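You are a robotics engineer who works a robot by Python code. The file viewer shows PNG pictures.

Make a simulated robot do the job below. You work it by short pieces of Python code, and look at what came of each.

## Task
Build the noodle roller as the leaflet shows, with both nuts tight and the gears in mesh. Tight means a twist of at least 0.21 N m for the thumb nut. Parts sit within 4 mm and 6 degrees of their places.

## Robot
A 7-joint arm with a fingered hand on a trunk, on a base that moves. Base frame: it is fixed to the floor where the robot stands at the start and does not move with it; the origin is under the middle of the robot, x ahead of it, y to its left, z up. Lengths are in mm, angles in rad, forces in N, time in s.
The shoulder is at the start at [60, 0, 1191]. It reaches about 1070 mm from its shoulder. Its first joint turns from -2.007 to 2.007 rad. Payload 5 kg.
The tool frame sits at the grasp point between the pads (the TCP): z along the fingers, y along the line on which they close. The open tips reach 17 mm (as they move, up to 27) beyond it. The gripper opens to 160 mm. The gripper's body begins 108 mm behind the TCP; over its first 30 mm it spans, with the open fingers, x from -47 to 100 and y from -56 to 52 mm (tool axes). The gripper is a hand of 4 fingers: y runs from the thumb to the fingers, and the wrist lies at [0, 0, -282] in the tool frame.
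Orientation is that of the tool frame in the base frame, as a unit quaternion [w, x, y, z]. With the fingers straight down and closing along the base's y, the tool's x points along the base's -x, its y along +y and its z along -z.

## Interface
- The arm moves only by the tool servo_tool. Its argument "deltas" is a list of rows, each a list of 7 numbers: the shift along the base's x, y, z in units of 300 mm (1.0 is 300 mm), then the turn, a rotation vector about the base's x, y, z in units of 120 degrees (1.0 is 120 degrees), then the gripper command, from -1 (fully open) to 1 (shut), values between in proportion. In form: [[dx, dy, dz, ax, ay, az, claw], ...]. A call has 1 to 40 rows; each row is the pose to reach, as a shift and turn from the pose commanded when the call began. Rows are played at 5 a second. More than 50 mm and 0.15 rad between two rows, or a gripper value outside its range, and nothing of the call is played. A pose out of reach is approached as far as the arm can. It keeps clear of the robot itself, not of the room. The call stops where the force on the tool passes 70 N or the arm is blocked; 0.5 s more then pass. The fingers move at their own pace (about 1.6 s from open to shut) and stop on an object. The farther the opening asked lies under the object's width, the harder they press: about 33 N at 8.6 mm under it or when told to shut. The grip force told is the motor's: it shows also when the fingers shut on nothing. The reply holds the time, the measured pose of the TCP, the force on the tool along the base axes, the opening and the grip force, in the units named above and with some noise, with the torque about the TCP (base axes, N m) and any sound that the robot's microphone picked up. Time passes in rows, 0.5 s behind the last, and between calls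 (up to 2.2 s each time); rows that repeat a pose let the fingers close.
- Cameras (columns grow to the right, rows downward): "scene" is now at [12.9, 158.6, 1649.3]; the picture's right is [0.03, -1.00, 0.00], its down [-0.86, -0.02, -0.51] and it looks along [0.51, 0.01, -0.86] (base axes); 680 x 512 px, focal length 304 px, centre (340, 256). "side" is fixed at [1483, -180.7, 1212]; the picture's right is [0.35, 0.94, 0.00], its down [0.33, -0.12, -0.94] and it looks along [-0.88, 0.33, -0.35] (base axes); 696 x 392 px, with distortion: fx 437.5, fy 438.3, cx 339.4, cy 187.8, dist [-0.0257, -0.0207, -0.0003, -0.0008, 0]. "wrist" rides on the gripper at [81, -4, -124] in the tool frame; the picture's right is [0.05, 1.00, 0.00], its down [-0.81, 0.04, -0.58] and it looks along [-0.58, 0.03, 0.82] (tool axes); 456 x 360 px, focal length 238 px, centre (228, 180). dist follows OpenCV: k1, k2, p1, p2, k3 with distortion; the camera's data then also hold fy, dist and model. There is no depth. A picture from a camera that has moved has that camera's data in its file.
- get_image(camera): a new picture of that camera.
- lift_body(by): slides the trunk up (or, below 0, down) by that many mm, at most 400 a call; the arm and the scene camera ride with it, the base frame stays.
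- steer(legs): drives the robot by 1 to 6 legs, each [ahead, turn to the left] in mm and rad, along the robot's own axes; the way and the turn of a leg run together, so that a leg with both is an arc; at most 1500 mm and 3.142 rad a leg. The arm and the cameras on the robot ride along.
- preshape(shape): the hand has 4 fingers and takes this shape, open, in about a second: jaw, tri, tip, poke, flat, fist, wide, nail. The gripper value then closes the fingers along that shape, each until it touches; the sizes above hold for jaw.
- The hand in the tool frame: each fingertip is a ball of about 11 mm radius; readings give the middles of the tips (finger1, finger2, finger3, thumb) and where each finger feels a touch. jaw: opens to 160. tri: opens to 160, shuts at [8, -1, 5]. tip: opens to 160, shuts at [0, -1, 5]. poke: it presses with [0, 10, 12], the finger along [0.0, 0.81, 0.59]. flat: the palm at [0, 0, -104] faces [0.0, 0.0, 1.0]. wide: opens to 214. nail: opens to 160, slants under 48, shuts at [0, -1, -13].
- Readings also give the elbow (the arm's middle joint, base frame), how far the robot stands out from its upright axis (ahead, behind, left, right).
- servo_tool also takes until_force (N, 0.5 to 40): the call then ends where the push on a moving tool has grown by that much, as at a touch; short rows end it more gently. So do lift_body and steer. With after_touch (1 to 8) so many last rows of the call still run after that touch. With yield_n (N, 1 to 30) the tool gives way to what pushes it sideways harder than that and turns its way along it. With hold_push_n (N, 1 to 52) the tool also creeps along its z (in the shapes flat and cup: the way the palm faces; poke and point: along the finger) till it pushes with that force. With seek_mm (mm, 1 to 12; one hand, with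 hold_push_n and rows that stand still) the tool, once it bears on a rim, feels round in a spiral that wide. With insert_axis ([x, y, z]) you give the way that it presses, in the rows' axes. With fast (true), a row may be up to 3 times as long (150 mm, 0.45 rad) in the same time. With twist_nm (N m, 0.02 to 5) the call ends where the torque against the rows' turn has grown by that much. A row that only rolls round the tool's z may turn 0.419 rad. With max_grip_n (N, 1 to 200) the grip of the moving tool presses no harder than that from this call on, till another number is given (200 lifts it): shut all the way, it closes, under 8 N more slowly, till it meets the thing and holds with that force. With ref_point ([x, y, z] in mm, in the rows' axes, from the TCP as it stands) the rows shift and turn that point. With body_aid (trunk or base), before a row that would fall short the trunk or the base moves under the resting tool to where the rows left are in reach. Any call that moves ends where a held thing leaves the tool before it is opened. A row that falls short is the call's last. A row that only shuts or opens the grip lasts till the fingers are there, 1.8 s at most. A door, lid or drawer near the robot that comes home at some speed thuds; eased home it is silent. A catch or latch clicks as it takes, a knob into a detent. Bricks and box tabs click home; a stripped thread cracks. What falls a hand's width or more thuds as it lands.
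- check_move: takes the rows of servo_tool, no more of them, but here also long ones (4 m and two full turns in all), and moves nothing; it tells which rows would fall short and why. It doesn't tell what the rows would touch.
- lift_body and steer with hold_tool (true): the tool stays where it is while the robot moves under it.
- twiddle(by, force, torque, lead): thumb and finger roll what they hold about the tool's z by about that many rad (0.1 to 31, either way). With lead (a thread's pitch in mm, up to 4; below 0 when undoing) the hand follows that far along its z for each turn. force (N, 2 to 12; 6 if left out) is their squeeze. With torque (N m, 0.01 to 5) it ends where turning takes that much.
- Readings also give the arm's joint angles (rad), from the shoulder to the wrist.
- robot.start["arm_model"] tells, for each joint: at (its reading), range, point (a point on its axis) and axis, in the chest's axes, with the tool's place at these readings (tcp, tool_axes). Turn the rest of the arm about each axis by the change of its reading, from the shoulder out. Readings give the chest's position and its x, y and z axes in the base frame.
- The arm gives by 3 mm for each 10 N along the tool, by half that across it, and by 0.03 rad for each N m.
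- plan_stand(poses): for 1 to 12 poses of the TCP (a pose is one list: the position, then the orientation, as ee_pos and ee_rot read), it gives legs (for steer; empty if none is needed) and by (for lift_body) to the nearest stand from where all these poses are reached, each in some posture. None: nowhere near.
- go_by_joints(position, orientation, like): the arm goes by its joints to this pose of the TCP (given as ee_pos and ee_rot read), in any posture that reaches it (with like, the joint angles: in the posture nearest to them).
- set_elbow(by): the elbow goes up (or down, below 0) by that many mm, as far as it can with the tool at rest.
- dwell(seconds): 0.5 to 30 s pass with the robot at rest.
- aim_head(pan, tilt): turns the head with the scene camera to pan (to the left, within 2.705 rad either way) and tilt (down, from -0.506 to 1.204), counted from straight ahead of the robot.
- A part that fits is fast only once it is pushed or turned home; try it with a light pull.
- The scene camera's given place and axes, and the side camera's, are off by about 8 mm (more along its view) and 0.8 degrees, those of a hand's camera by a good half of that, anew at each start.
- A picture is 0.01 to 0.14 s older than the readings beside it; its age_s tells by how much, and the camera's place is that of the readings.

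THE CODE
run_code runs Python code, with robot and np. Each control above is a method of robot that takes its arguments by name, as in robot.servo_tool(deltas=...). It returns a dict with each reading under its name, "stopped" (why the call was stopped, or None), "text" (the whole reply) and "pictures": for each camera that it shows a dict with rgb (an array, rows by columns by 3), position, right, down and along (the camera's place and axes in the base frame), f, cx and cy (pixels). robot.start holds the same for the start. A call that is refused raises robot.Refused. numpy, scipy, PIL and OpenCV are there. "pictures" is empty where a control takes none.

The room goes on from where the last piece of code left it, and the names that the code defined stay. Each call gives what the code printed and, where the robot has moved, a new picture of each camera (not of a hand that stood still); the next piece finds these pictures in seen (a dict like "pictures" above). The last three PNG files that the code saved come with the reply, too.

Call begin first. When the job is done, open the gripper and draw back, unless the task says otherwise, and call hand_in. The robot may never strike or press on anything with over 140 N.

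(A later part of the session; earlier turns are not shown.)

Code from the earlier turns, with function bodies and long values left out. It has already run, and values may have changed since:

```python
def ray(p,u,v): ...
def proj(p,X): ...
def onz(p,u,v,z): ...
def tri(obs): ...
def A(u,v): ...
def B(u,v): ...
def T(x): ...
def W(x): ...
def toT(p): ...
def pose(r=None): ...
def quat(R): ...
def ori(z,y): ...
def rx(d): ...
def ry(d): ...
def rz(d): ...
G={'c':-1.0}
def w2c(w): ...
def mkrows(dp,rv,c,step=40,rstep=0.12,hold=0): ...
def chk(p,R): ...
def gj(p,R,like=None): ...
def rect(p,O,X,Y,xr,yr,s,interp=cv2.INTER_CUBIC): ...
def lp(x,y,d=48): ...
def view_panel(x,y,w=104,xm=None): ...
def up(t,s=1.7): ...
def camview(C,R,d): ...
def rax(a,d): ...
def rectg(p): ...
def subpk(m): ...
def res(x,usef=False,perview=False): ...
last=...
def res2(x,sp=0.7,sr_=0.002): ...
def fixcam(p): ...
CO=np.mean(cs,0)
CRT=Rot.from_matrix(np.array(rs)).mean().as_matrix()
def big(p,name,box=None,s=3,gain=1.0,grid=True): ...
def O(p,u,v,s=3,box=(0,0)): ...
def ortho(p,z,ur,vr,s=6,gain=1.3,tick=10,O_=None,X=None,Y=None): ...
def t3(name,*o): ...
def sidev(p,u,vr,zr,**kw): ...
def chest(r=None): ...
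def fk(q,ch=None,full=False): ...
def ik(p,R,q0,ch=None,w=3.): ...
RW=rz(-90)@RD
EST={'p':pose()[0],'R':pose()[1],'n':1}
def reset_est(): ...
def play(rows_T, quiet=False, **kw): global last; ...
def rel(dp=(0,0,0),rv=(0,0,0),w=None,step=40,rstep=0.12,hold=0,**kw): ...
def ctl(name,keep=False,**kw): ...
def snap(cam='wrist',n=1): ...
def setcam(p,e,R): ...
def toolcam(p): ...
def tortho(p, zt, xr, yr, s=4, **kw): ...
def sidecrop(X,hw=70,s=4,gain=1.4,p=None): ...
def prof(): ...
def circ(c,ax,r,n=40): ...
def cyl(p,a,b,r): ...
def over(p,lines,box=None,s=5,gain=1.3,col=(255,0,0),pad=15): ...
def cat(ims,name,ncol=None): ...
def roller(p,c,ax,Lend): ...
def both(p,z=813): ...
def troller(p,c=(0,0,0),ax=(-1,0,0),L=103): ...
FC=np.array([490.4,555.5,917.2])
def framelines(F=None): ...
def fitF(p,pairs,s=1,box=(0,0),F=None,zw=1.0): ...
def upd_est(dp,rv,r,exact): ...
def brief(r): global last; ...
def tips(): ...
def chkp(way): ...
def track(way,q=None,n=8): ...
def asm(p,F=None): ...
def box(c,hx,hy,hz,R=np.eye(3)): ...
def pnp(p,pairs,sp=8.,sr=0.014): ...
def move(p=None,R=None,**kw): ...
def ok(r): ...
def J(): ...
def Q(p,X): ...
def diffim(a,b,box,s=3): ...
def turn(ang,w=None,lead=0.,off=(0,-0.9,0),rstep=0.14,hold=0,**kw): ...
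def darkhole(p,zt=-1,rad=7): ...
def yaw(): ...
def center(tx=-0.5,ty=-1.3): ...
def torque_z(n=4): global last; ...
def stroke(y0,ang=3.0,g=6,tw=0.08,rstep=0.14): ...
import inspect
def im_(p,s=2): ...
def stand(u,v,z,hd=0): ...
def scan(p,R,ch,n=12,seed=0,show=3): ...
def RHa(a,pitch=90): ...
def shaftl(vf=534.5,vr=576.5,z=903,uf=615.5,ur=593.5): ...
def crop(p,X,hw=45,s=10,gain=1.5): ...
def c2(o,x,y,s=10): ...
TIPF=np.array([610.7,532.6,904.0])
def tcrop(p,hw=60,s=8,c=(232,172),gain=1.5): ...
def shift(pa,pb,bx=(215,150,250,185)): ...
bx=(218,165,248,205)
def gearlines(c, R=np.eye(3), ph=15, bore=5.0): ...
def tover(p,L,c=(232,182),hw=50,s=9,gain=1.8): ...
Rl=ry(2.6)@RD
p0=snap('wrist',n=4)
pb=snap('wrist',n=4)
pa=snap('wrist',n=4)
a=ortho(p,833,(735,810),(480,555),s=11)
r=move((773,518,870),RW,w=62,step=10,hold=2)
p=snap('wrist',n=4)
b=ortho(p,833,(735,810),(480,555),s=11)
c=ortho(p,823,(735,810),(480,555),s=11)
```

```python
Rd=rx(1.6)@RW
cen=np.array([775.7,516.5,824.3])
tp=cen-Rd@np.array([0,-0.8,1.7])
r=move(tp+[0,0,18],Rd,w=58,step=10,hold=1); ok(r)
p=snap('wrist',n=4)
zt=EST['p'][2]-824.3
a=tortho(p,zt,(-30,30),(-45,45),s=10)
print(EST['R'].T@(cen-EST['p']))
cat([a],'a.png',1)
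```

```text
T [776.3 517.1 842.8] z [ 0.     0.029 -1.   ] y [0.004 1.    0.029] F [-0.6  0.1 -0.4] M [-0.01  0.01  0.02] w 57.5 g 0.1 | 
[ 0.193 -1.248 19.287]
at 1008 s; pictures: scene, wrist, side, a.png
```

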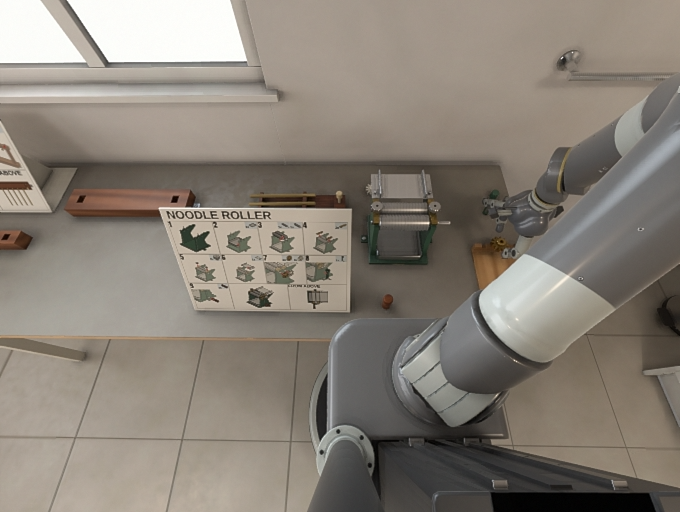

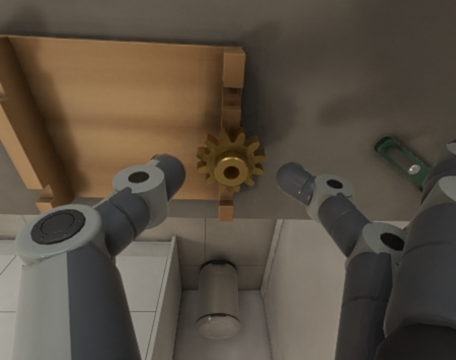

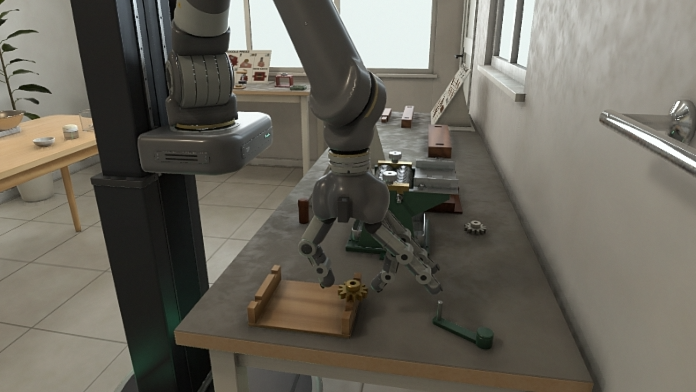

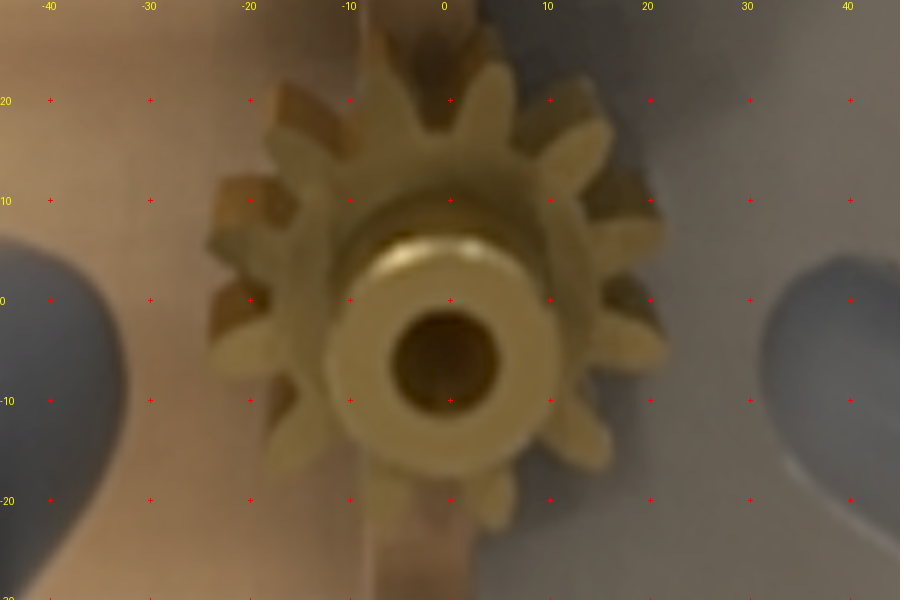

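```python
r=rel((-0.2,0,-17.4),step=4,until_force=3); ok(r)
r=rel(w=0,hold=10,max_grip_n=6); tips()
r=rel(w=0,hold=5,max_grip_n=18); tips()
p0=snap('wrist',n=4)
r=rel((0,0,8),step=2,hold=3); ok(r)
pa=snap('wrist',n=6); pGB=pa
print(shift(p0,pa,bx))
cat([tover(p0,gearlines(np.array([0,-0.8,1.7]),rx(1.6)),s=8),tover(pa,gearlines(np.array([0,-0.8,1.7]),rx(1.6)),s=8)],'b.png',2)
```

```text
T [774.9 517.  825.2] z [ 0.     0.029 -1.   ] y [0.004 1.    0.029] F [-0.1 -0.6  0. ] M [-0.02  0.02  0.  ] w 57.5 g 0.1 | 
T [774.6 516.9 825. ] z [ 0.     0.029 -1.   ] y [0.004 1.    0.029] Fm [-0.1  0.1  0. ] M [ 0.01 -0.01  0.02] w 41.4 g 6.1 | touch: [-, [-2.7, 23.8, 6.3], -, [-2.7, -23.1, 3.8]]
tips [[30.1, 95.6, 5.0], [-0.3, 30.9, 6.3], [-29.7, 94.8, 5.1], [-0.2, -33.6, 3.7]]
T [774.6 516.9 824.7] z [ 0.     0.029 -1.   ] y [0.004 1.    0.029] Fm [-0.4  0.2 -0. ] M [ 0.04 -0.06 -0.01] w 40.0 g 17.8 | touch: [-, [-0.9, 23.9, 5.8], -, [-0.8, -23.6, 4.0]]
tips [[30.1, 95.6, 5.0], [-0.2, 29.4, 5.7], [-30.2, 94.7, 4.0], [-0.5, -30.8, 3.5]]
T [774.9 517.4 834.3] z [ 0.     0.029 -1.   ] y [0.004 1.    0.029] Fm [-0.2 -0.1 -1.4] M [-0.01 -0.02  0.  ] w 40.0 g 18.3 | touch: [-, [-1.2, 24.0, 5.9], -, [-1.8, -23.0, 3.5]]
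(array([ 0.03, -0.17], dtype=float32), 0.993)
at 1016 s; pictures: scene, wrist, side, b.png
```

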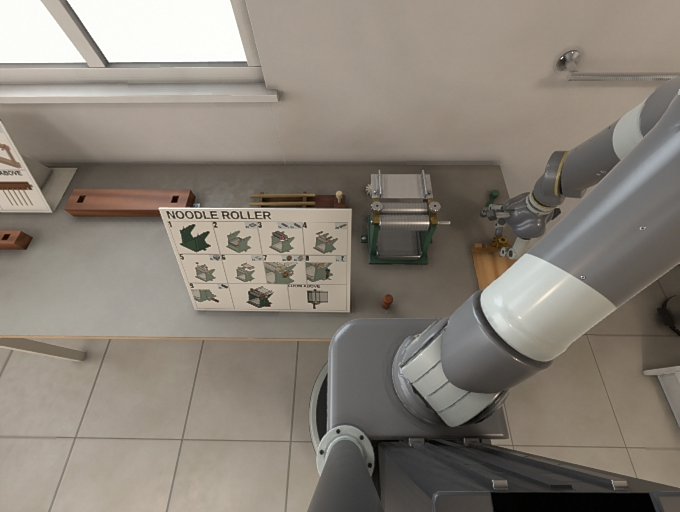

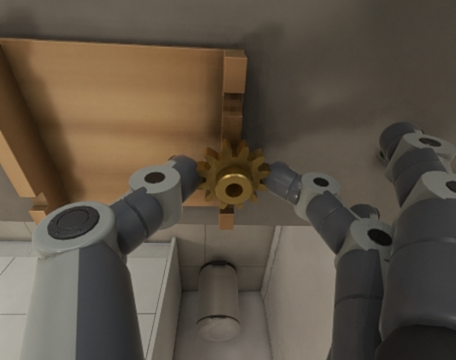

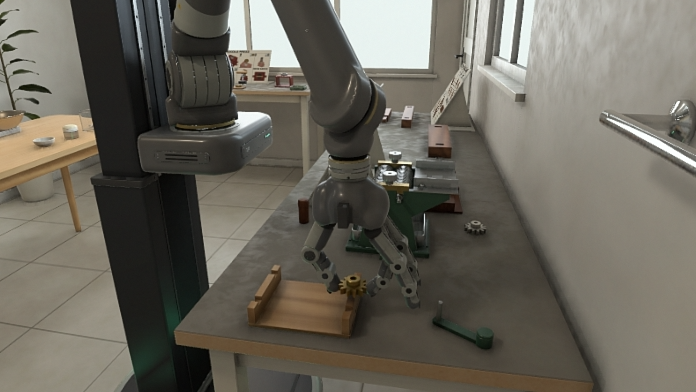

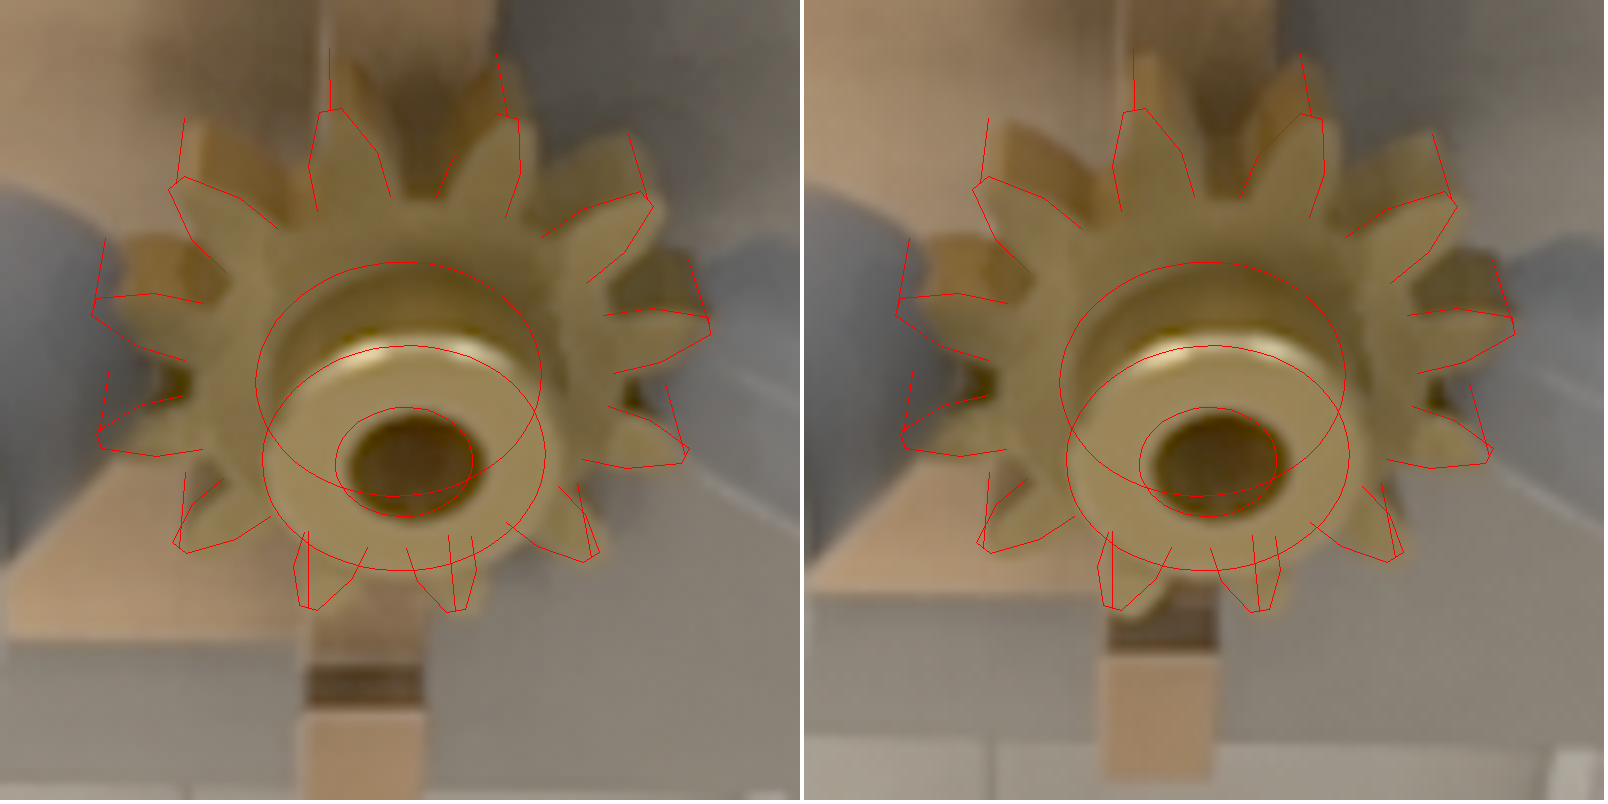

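```python
r=move((775,518,900),Rd,step=12); ok(r)
r=move((720,520,1020),RHa(30,20),step=18,rstep=0.09); ok(r); J()
r=ctl('set_elbow',by=1350-last['elbow'][2]); print(r['stopped']); J(); reset_est()
Rins=RHa(0)@rx(-1.6)
way=[((705,535,980),RHa(30,55)),((690,535,935),RHa(20,80)),((675,545,910),Rins)]
print(chkp(way+[((585,533,904),Rins)]))
for p_,R_ in way:
    r=move(p_,R_,step=15,rstep=0.08); ok(r); J()
p=snap('wrist',n=6); print(shift(pGB,p,bx))
cat([tover(p,gearlines(np.array([-0.3,0.3,1.2]),rx(1.6)),s=8),im_(p,2)],'b.png',2)
```

```text
T [775.8 518.5 900.4] z [ 0.002  0.03  -1.   ] y [0.004 1.    0.03 ] F [-0.4 -0.8 -1.7] M [-0.01  0.    0.  ] w 40.0 g 18.1 | touch: [-, [-0.8, 23.9, 6.4], -, [-1.3, -22.6, 4.4]]
T [ 722.   521.1 1020.6] z [-0.336  0.003 -0.942] y [-0.819  0.494  0.293] F [ 1.   0.9 -1.4] M [-0.04 -0.03  0.02] w 40.0 g 18.2 | touch: [-, [-1.4, 24.2, 6.5], -, [-1.1, -22.8, 4.7]]
J [1.269, 0.349, 0.648, 1.894, -0.314, 1.382, -2.101] elbow [ 640.  219. 1473.] chest [ 495.   87. 1120.]
T [ 720.4  521.2 1019.1] z [-0.34   0.002 -0.941] y [-0.815  0.498  0.296] F [ 0.9 -0.  -1.7] M [ 0.02  0.03 -0.03] w 40.1 g 17.6 | touch: [-, [-0.2, 24.4, 5.9], -, [-1.6, -22.2, 4.4]]
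None
J [1.763, 0.949, 1.545, 1.894, -1.108, 1.613, -1.534] elbow [ 811.  130. 1344.] chest [ 496.   87. 1120.]
every row is in reach
T [704.4 534.7 980.1] z [-0.819 -0.005 -0.574] y [-0.499  0.501  0.708] F [ 0.5  0.4 -0.7] M [-0.02 -0.    0.  ] w 40.1 g 18.3 | touch: [-, [-1.6, 23.3, 5.5], -, [-1.5, -23.4, 4.4]]
J [1.672, 1.314, 1.384, 1.644, -0.942, 1.831, -1.824] elbow [ 870.  150. 1209.] chest [ 494.   86. 1120.]
T [690.4 535.5 935.4] z [-0.986 -0.001 -0.169] y [-0.159  0.339  0.927] F [-0.2 -0.3 -1.1] M [-0.01 -0.03 -0.01] w 40.1 g 17.5 | touch: [-, [-0.4, 23.1, 6.1], -, [-0.6, -23.3, 3.6]]
J [1.639, 1.627, 1.312, 1.489, -0.908, 2.023, -2.178] elbow [ 883.  162. 1085.] chest [ 495.   87. 1118.]
T [676.  543.8 910.2] z [-1.     0.005  0.024] y [0.024 0.006 1.   ] F [ 0.3  0.1 -1. ] M [ 0.01 -0.02 -0.02] w 40.1 g 18.3 | touch: [-, [-1.2, 24.3, 6.2], -, [-0.4, -22.8, 3.1]]
J [1.613, 1.813, 1.332, 1.408, -0.937, 2.101, -2.553] elbow [ 866.  173. 1014.] chest [ 495.   87. 1118.]
(array([5.29, 0.9 ], dtype=float32), 0.518)
at 1028 s; pictures: scene, wrist, side, b.png
```

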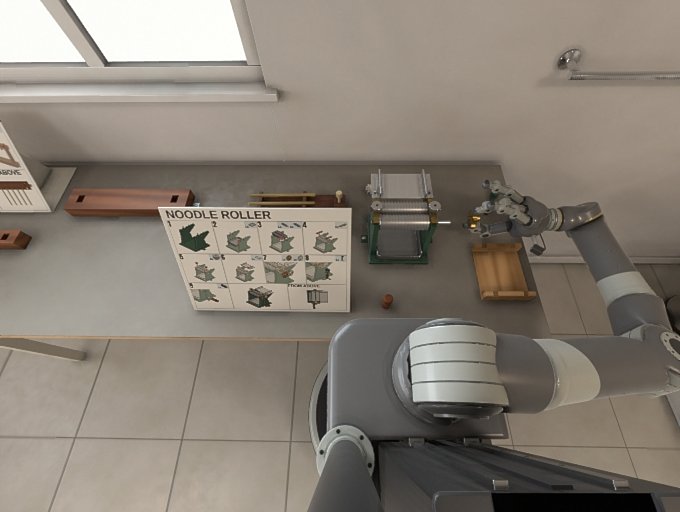

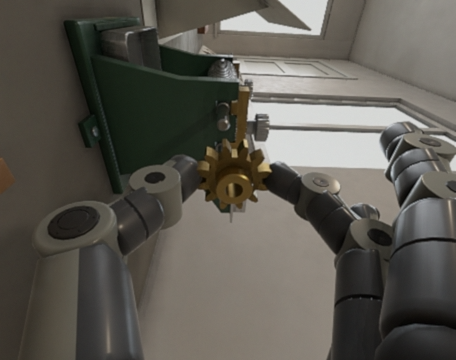

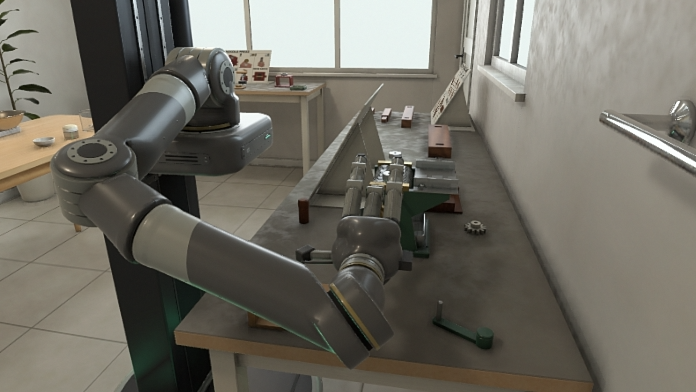

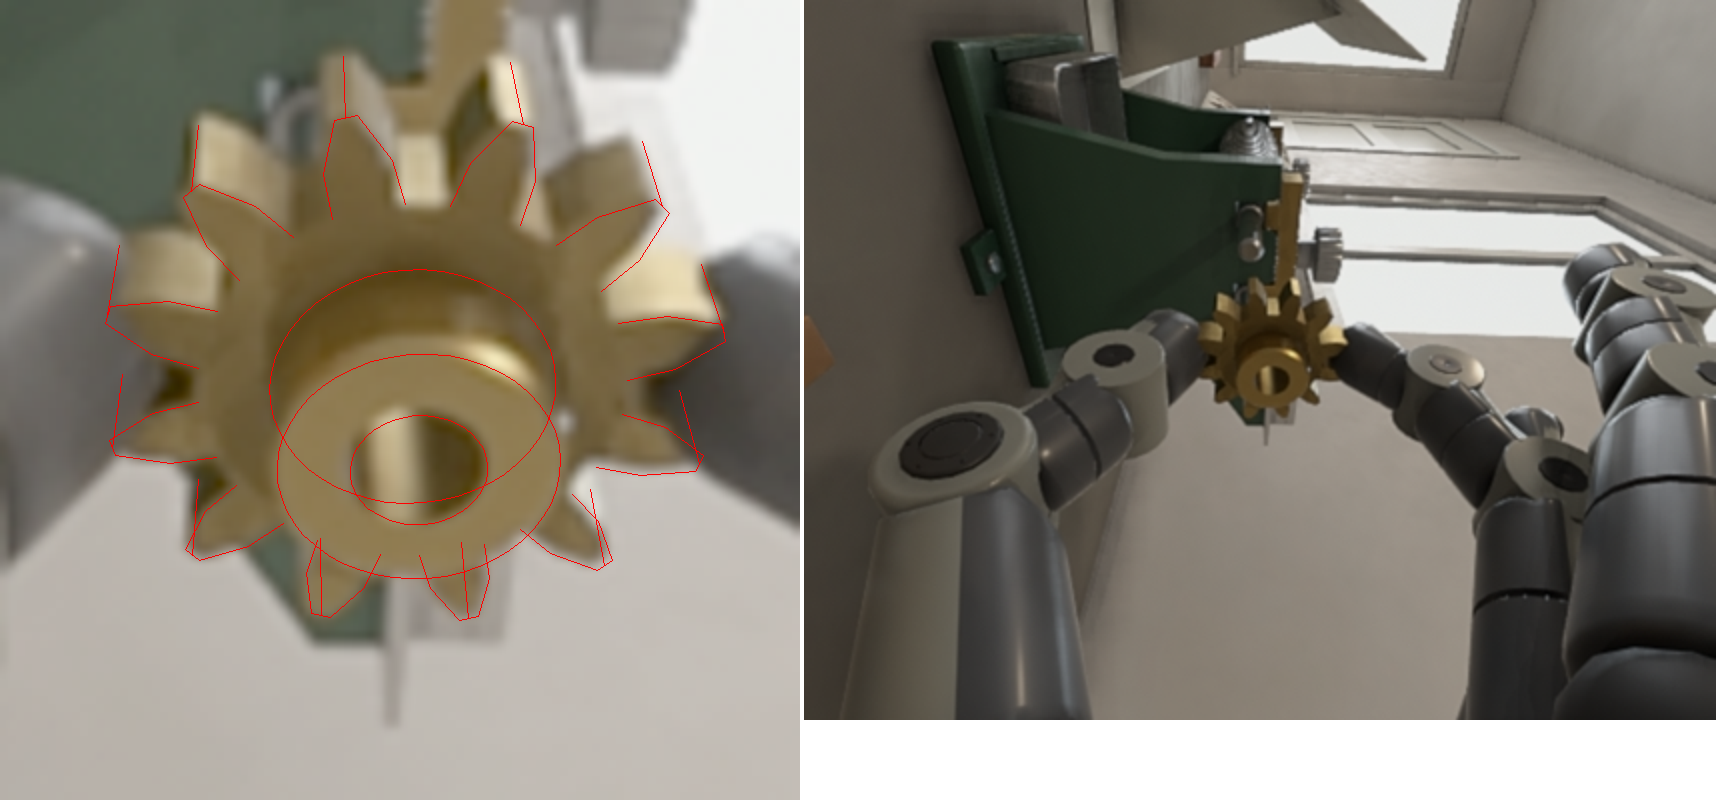

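```python
r=move((634,570,904),Rins,step=10,hold=2,until_force=4); ok(r); J()
p=snap('wrist',n=6); pI1=p
tt=EST['R'].T@(TIPF-EST['p']); print(tt, EST['p'], EST['R'])
a=tortho(p,tt[2],(20,60),(-20,20),s=20,tick=5,gain=1.8)
cat([a,over(p,shaftl(532.6,574.1,904,610.7,590),(185,70,275,160),9,1.8)],'a.png',2)
```

```text
T [632.3 568.9 905.1] z [-1.     0.005  0.024] y [0.024 0.006 1.   ] Fm [-0.1  0.1 -1.2] M [-0.01 -0.01  0.02] w 40.1 g 17.8 | touch: [-, [-1.1, 23.7, 6.3], -, [-0.9, -23.3, 3.9]]
J [1.569, 1.866, 1.358, 1.447, -0.909, 1.972, -2.452] elbow [ 864.  189. 1001.] chest [ 495.   86. 1122.]
[37.201 -0.887 22.914] [633.667 569.778 904.22 ] [[-0.001  0.027 -1.   ]
 [-1.     0.001  0.001]
 [ 0.001  1.     0.027]]
at 1031 s; pictures: scene, wrist, side, a.png
```

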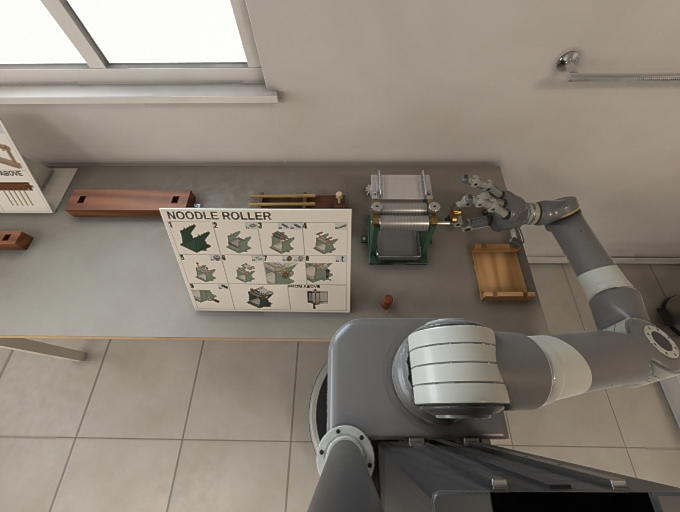

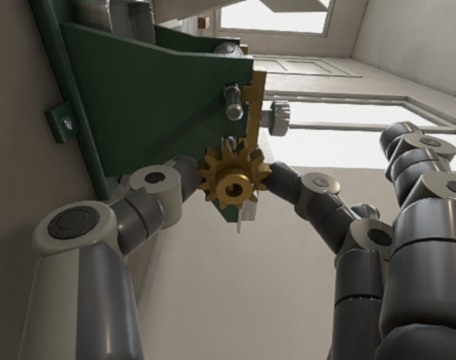

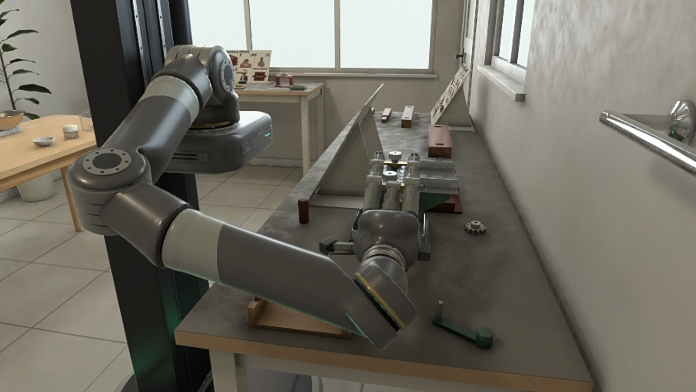

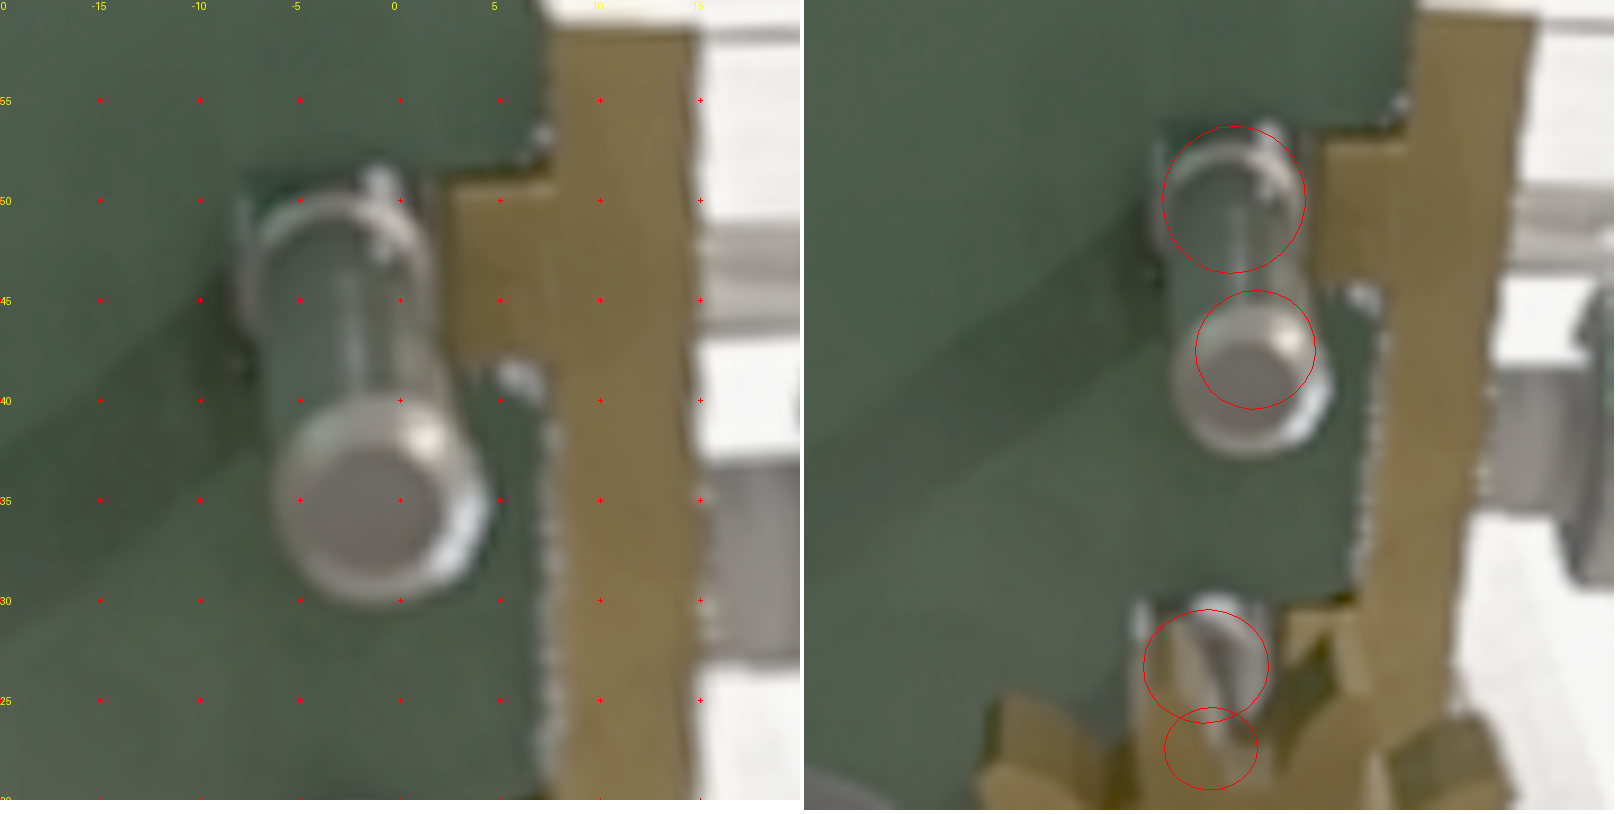

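```python
r=rel((0,40,0),step=10,hold=2,until_force=4); ok(r)
p=snap('wrist',n=6); pI2=p
print(EST['p'])
a=tortho(p,22.9,(55,95),(-20,20),s=20,tick=5,gain=1.8)
r=rel((0,-40,0),step=10,hold=2,until_force=4); ok(r)
p=snap('wrist',n=6); pI3=p
b=tortho(p,22.9,(20,60),(-20,20),s=20,tick=5,gain=1.8)
cat([a,b],'a.png',2)
```

```text
T [632.8 609.3 905.7] z [-1.     0.005  0.024] y [0.024 0.006 1.   ] Fm [-0.1  0.3 -1.2] M [ 0.04  0.01 -0.01] w 40.1 g 18.1 | touch: [-, [-1.1, 23.4, 6.1], -, [-1.2, -23.3, 3.8]]
[633.495 609.692 904.516]
T [633.1 569.4 905.2] z [-1.    -0.001  0.024] y [0.024 0.006 1.   ] Fm [-0.5 -0.4 -1. ] M [ 0.02 -0.03 -0.02] w 40.2 g 18.0 | touch: [-, [-1.1, 23.8, 4.7], -, [-1.3, -23.7, 4.1]]
at 1035 s; pictures: scene, wrist, side, a.png
```

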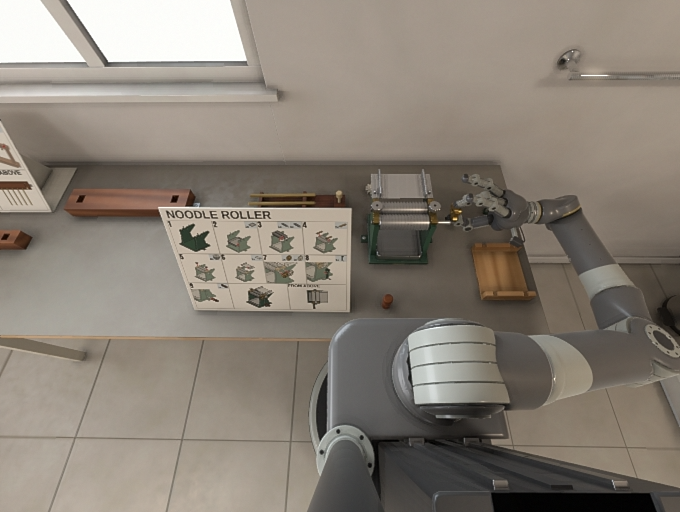

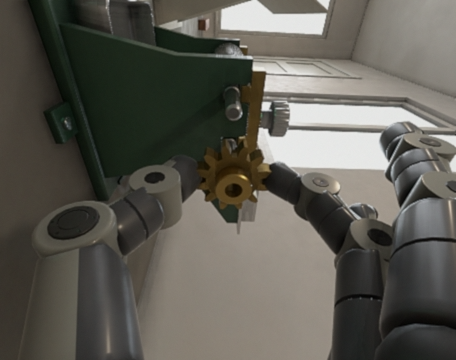

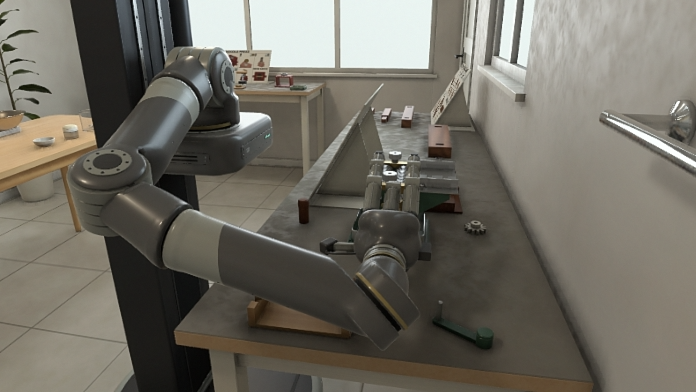

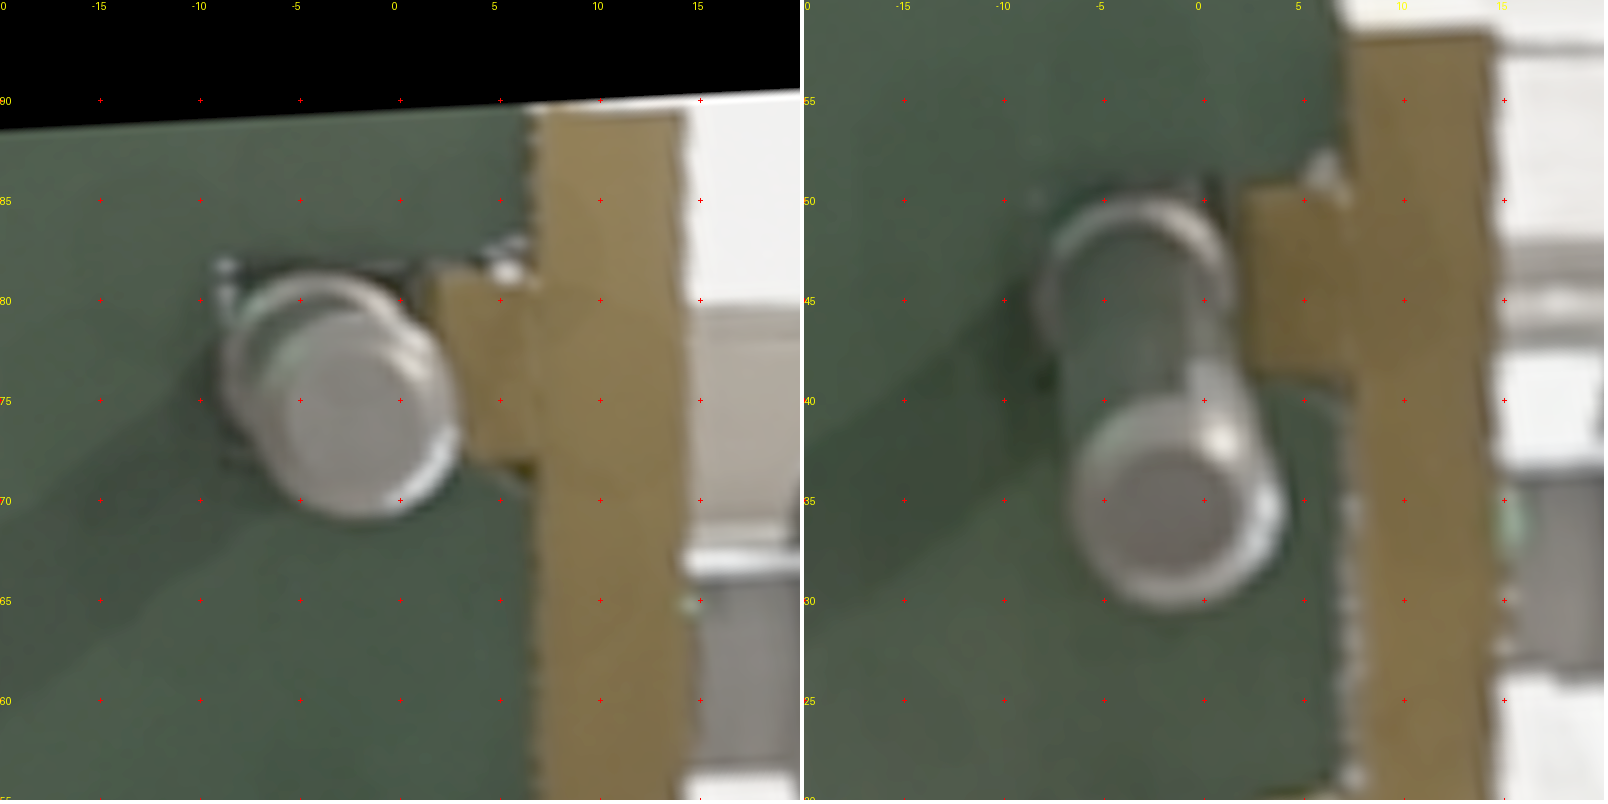

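```python
print(CO, CRT)
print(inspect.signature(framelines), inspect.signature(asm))
L=framelines(FC)+shaftl(534.5,576.5,903,615.5,593.5)
L+= [np.array([[869,853,779.3],[-1500,853,779.3]]),np.array([[869,267,779.3],[-1500,267,779.3]])]
cat([over(pI3,L,(30,0,330,240),6,1.8)],'a.png',1)
```

```text
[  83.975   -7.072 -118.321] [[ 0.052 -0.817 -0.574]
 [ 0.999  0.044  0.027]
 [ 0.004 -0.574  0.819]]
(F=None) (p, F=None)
at 1035 s; pictures: a.png
```

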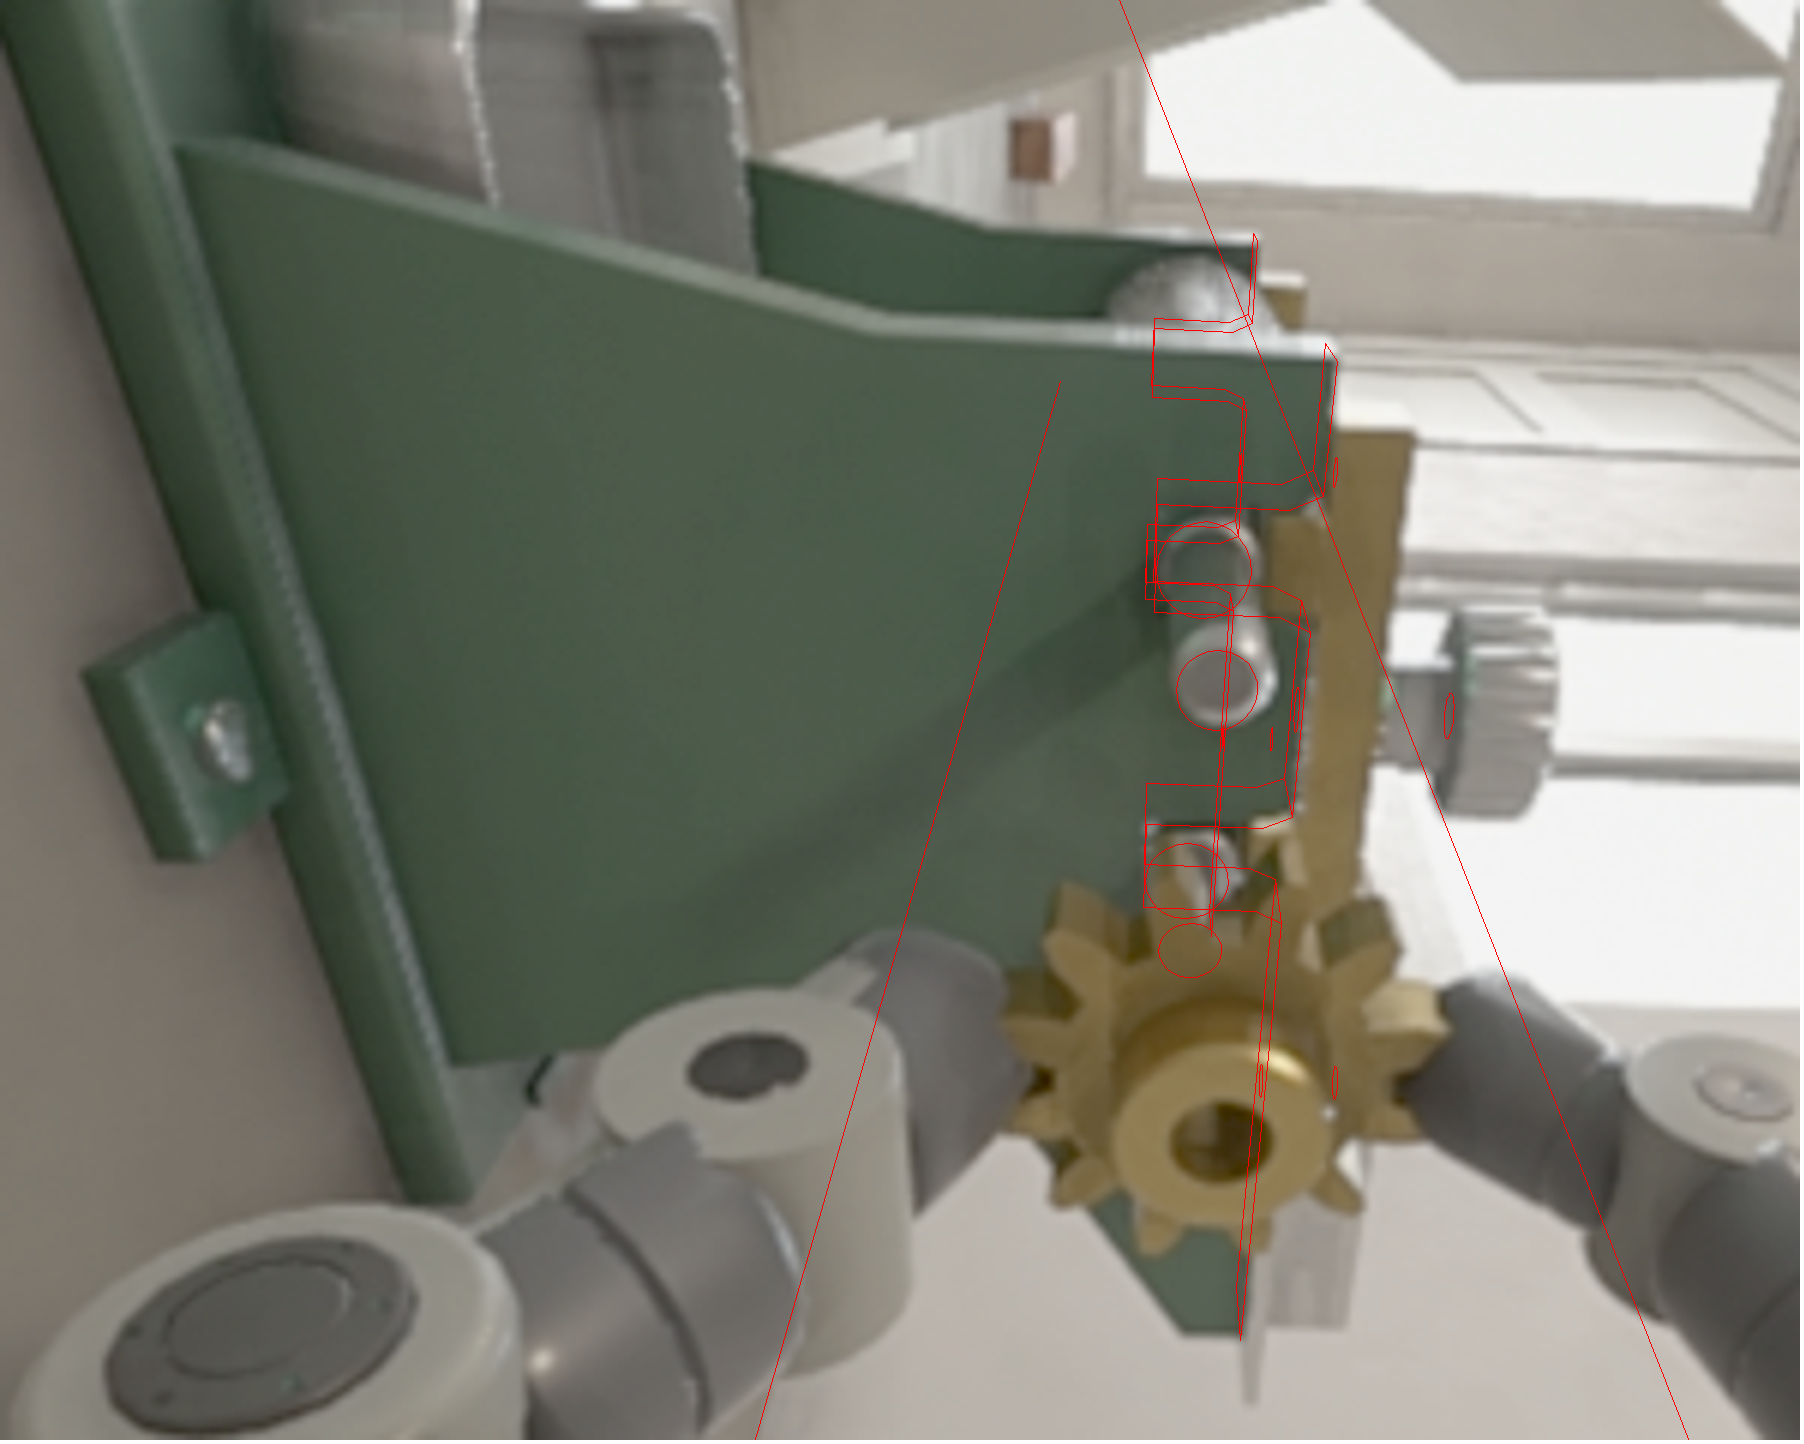

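```python
r=rel((0,-34.3,-1.0),step=8,hold=2,until_force=4); ok(r)
u0=EST['p'][0]
r=rel((-24,0,0),step=1.0,until_force=5)
print(u0-EST['p'][0], r['stopped'])
r=rel(hold=4)
p=snap('wrist',n=4)
cat([tover(p,gearlines(np.array([-0.3,0.3,1.4]),rx(1.6)),s=8,c=(232,160),hw=65)],'b.png',1)
```

```text
T [635.7 534.4 904.3] z [-1.    -0.001  0.024] y [0.024 0.006 1.   ] Fm [-0.6  0.1 -1.2] M [-0.02  0.02  0.  ] w 40.2 g 18.4 | touch: [-, [-0.9, 23.9, 4.8], -, [-1.1, -23.5, 4.0]]
T [609.8 535.1 904. ] z [-1.    -0.004  0.024] y [0.024 0.003 1.   ] F [ 1.9 -2.8  0.6] M [ 0.01 -0.02  0.01] w 40.3 g 18.0 | touch: [-, [-1.0, 23.9, 5.3], -, [-0.5, -23.2, 3.9]]
24.02260855270788 None
T [609.8 535.1 904. ] z [-1.    -0.004  0.024] y [0.024 0.003 1.   ] Fm [ 1.2 -2.7  0.8] M [0.   0.   0.03] w 40.3 g 17.8 | touch: [-, [-0.8, 23.5, 5.5], -, [-1.0, -22.8, 3.9]]
at 1043 s; pictures: scene, wrist, side, b.png
```

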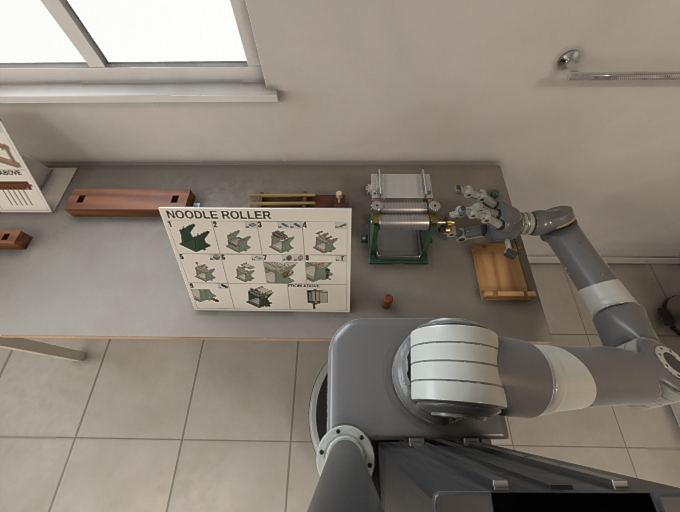

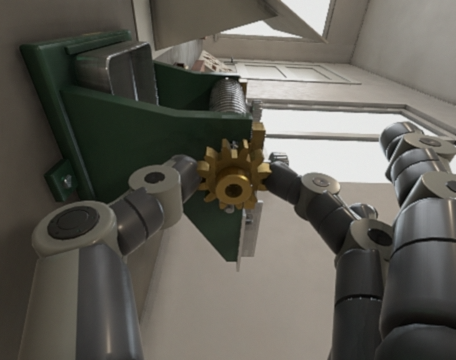

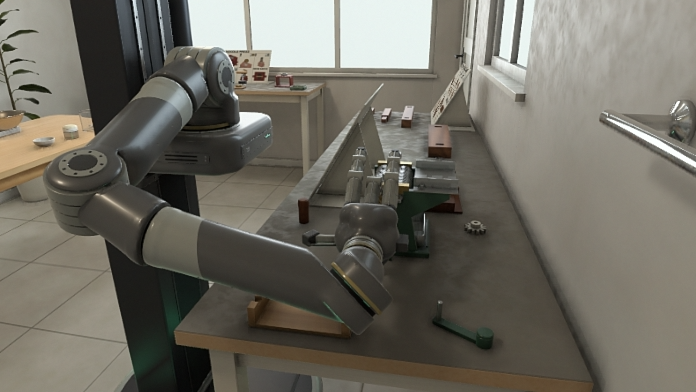

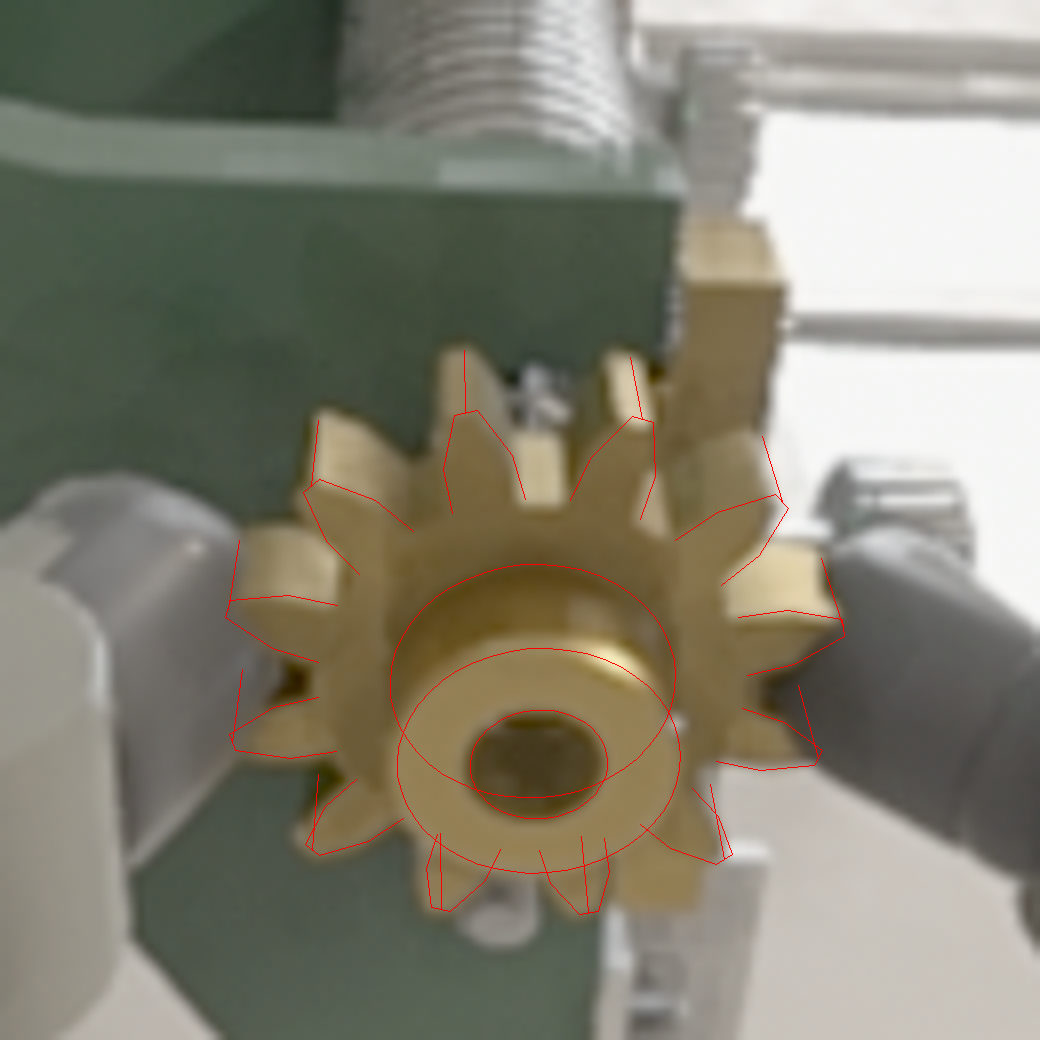

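```python
r=rel((0,-0.5,0.3),hold=3)
r=rel((-28,0,0),step=1.0,until_force=6)
print(u0-EST['p'][0], r['stopped']); print(r['text'][:300])
r=rel(hold=4)
p=snap('wrist',n=4)
cat([tover(p,gearlines(np.array([-0.3,0.3,1.4]),rx(1.6)),s=8,c=(232,170),hw=65)],'b.png',1)
```

```text
T [608.3 534.8 904.4] z [-1.    -0.003  0.025] y [0.025 0.004 1.   ] Fm [ 0.2 -0.6 -1.3] M [-0.   -0.01  0.01] w 40.4 g 18.3 | touch: [-, [-0.2, 24.2, 5.2], -, [-1.2, -23.0, 3.8]]
T [590.4 534.3 904.6] z [-1.    -0.001  0.021] y [0.02  0.005 1.   ] F [ 0.9 -1.5  0.7] M [ 0.03 -0.04  0.  ] w 40.7 g 17.6 | touch: [-, [-0.1, 23.9, 4.4], -, [-0.7, -24.9, 5.1]] / stopped in row 24: force
43.47334316020465 stopped in row 24: the force on the tool changed by as much as was asked; the commanded pose now lies on the row's line, as far along as the tool got
clock: 1049.7
ee_pos: [781.5, 152.5, 904.6]
ee_rot: [-0.353, -0.343, 0.61, 0.621]
ft_force: [0.0, -1.7, 0.7]
torque: [0.0, -0.05, 0.0]
grip_width: 40.7
gripper_force: 17.6
shape: tip
fingertips: [[30.1, 95.6, 5.0], [0.3, 30.4, 5.3], [-30.3, 93.6, 4.8], [-0.5, -30.8, 3.5]]
touch: [-, [-0.1, 23.9, 4.4
T [590.5 533.6 905.4] z [-1.    -0.001  0.025] y [ 0.025 -0.004  1.   ] Fm [ 1.7 -0.2 -1.1] M [-0.02 -0.12 -0.01] w 40.7 g 17.7 | touch: [-, [-0.6, 23.8, 5.6], -, [-0.5, -23.4, 4.5]]
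at 1051 s; pictures: scene, wrist, side, b.png
```

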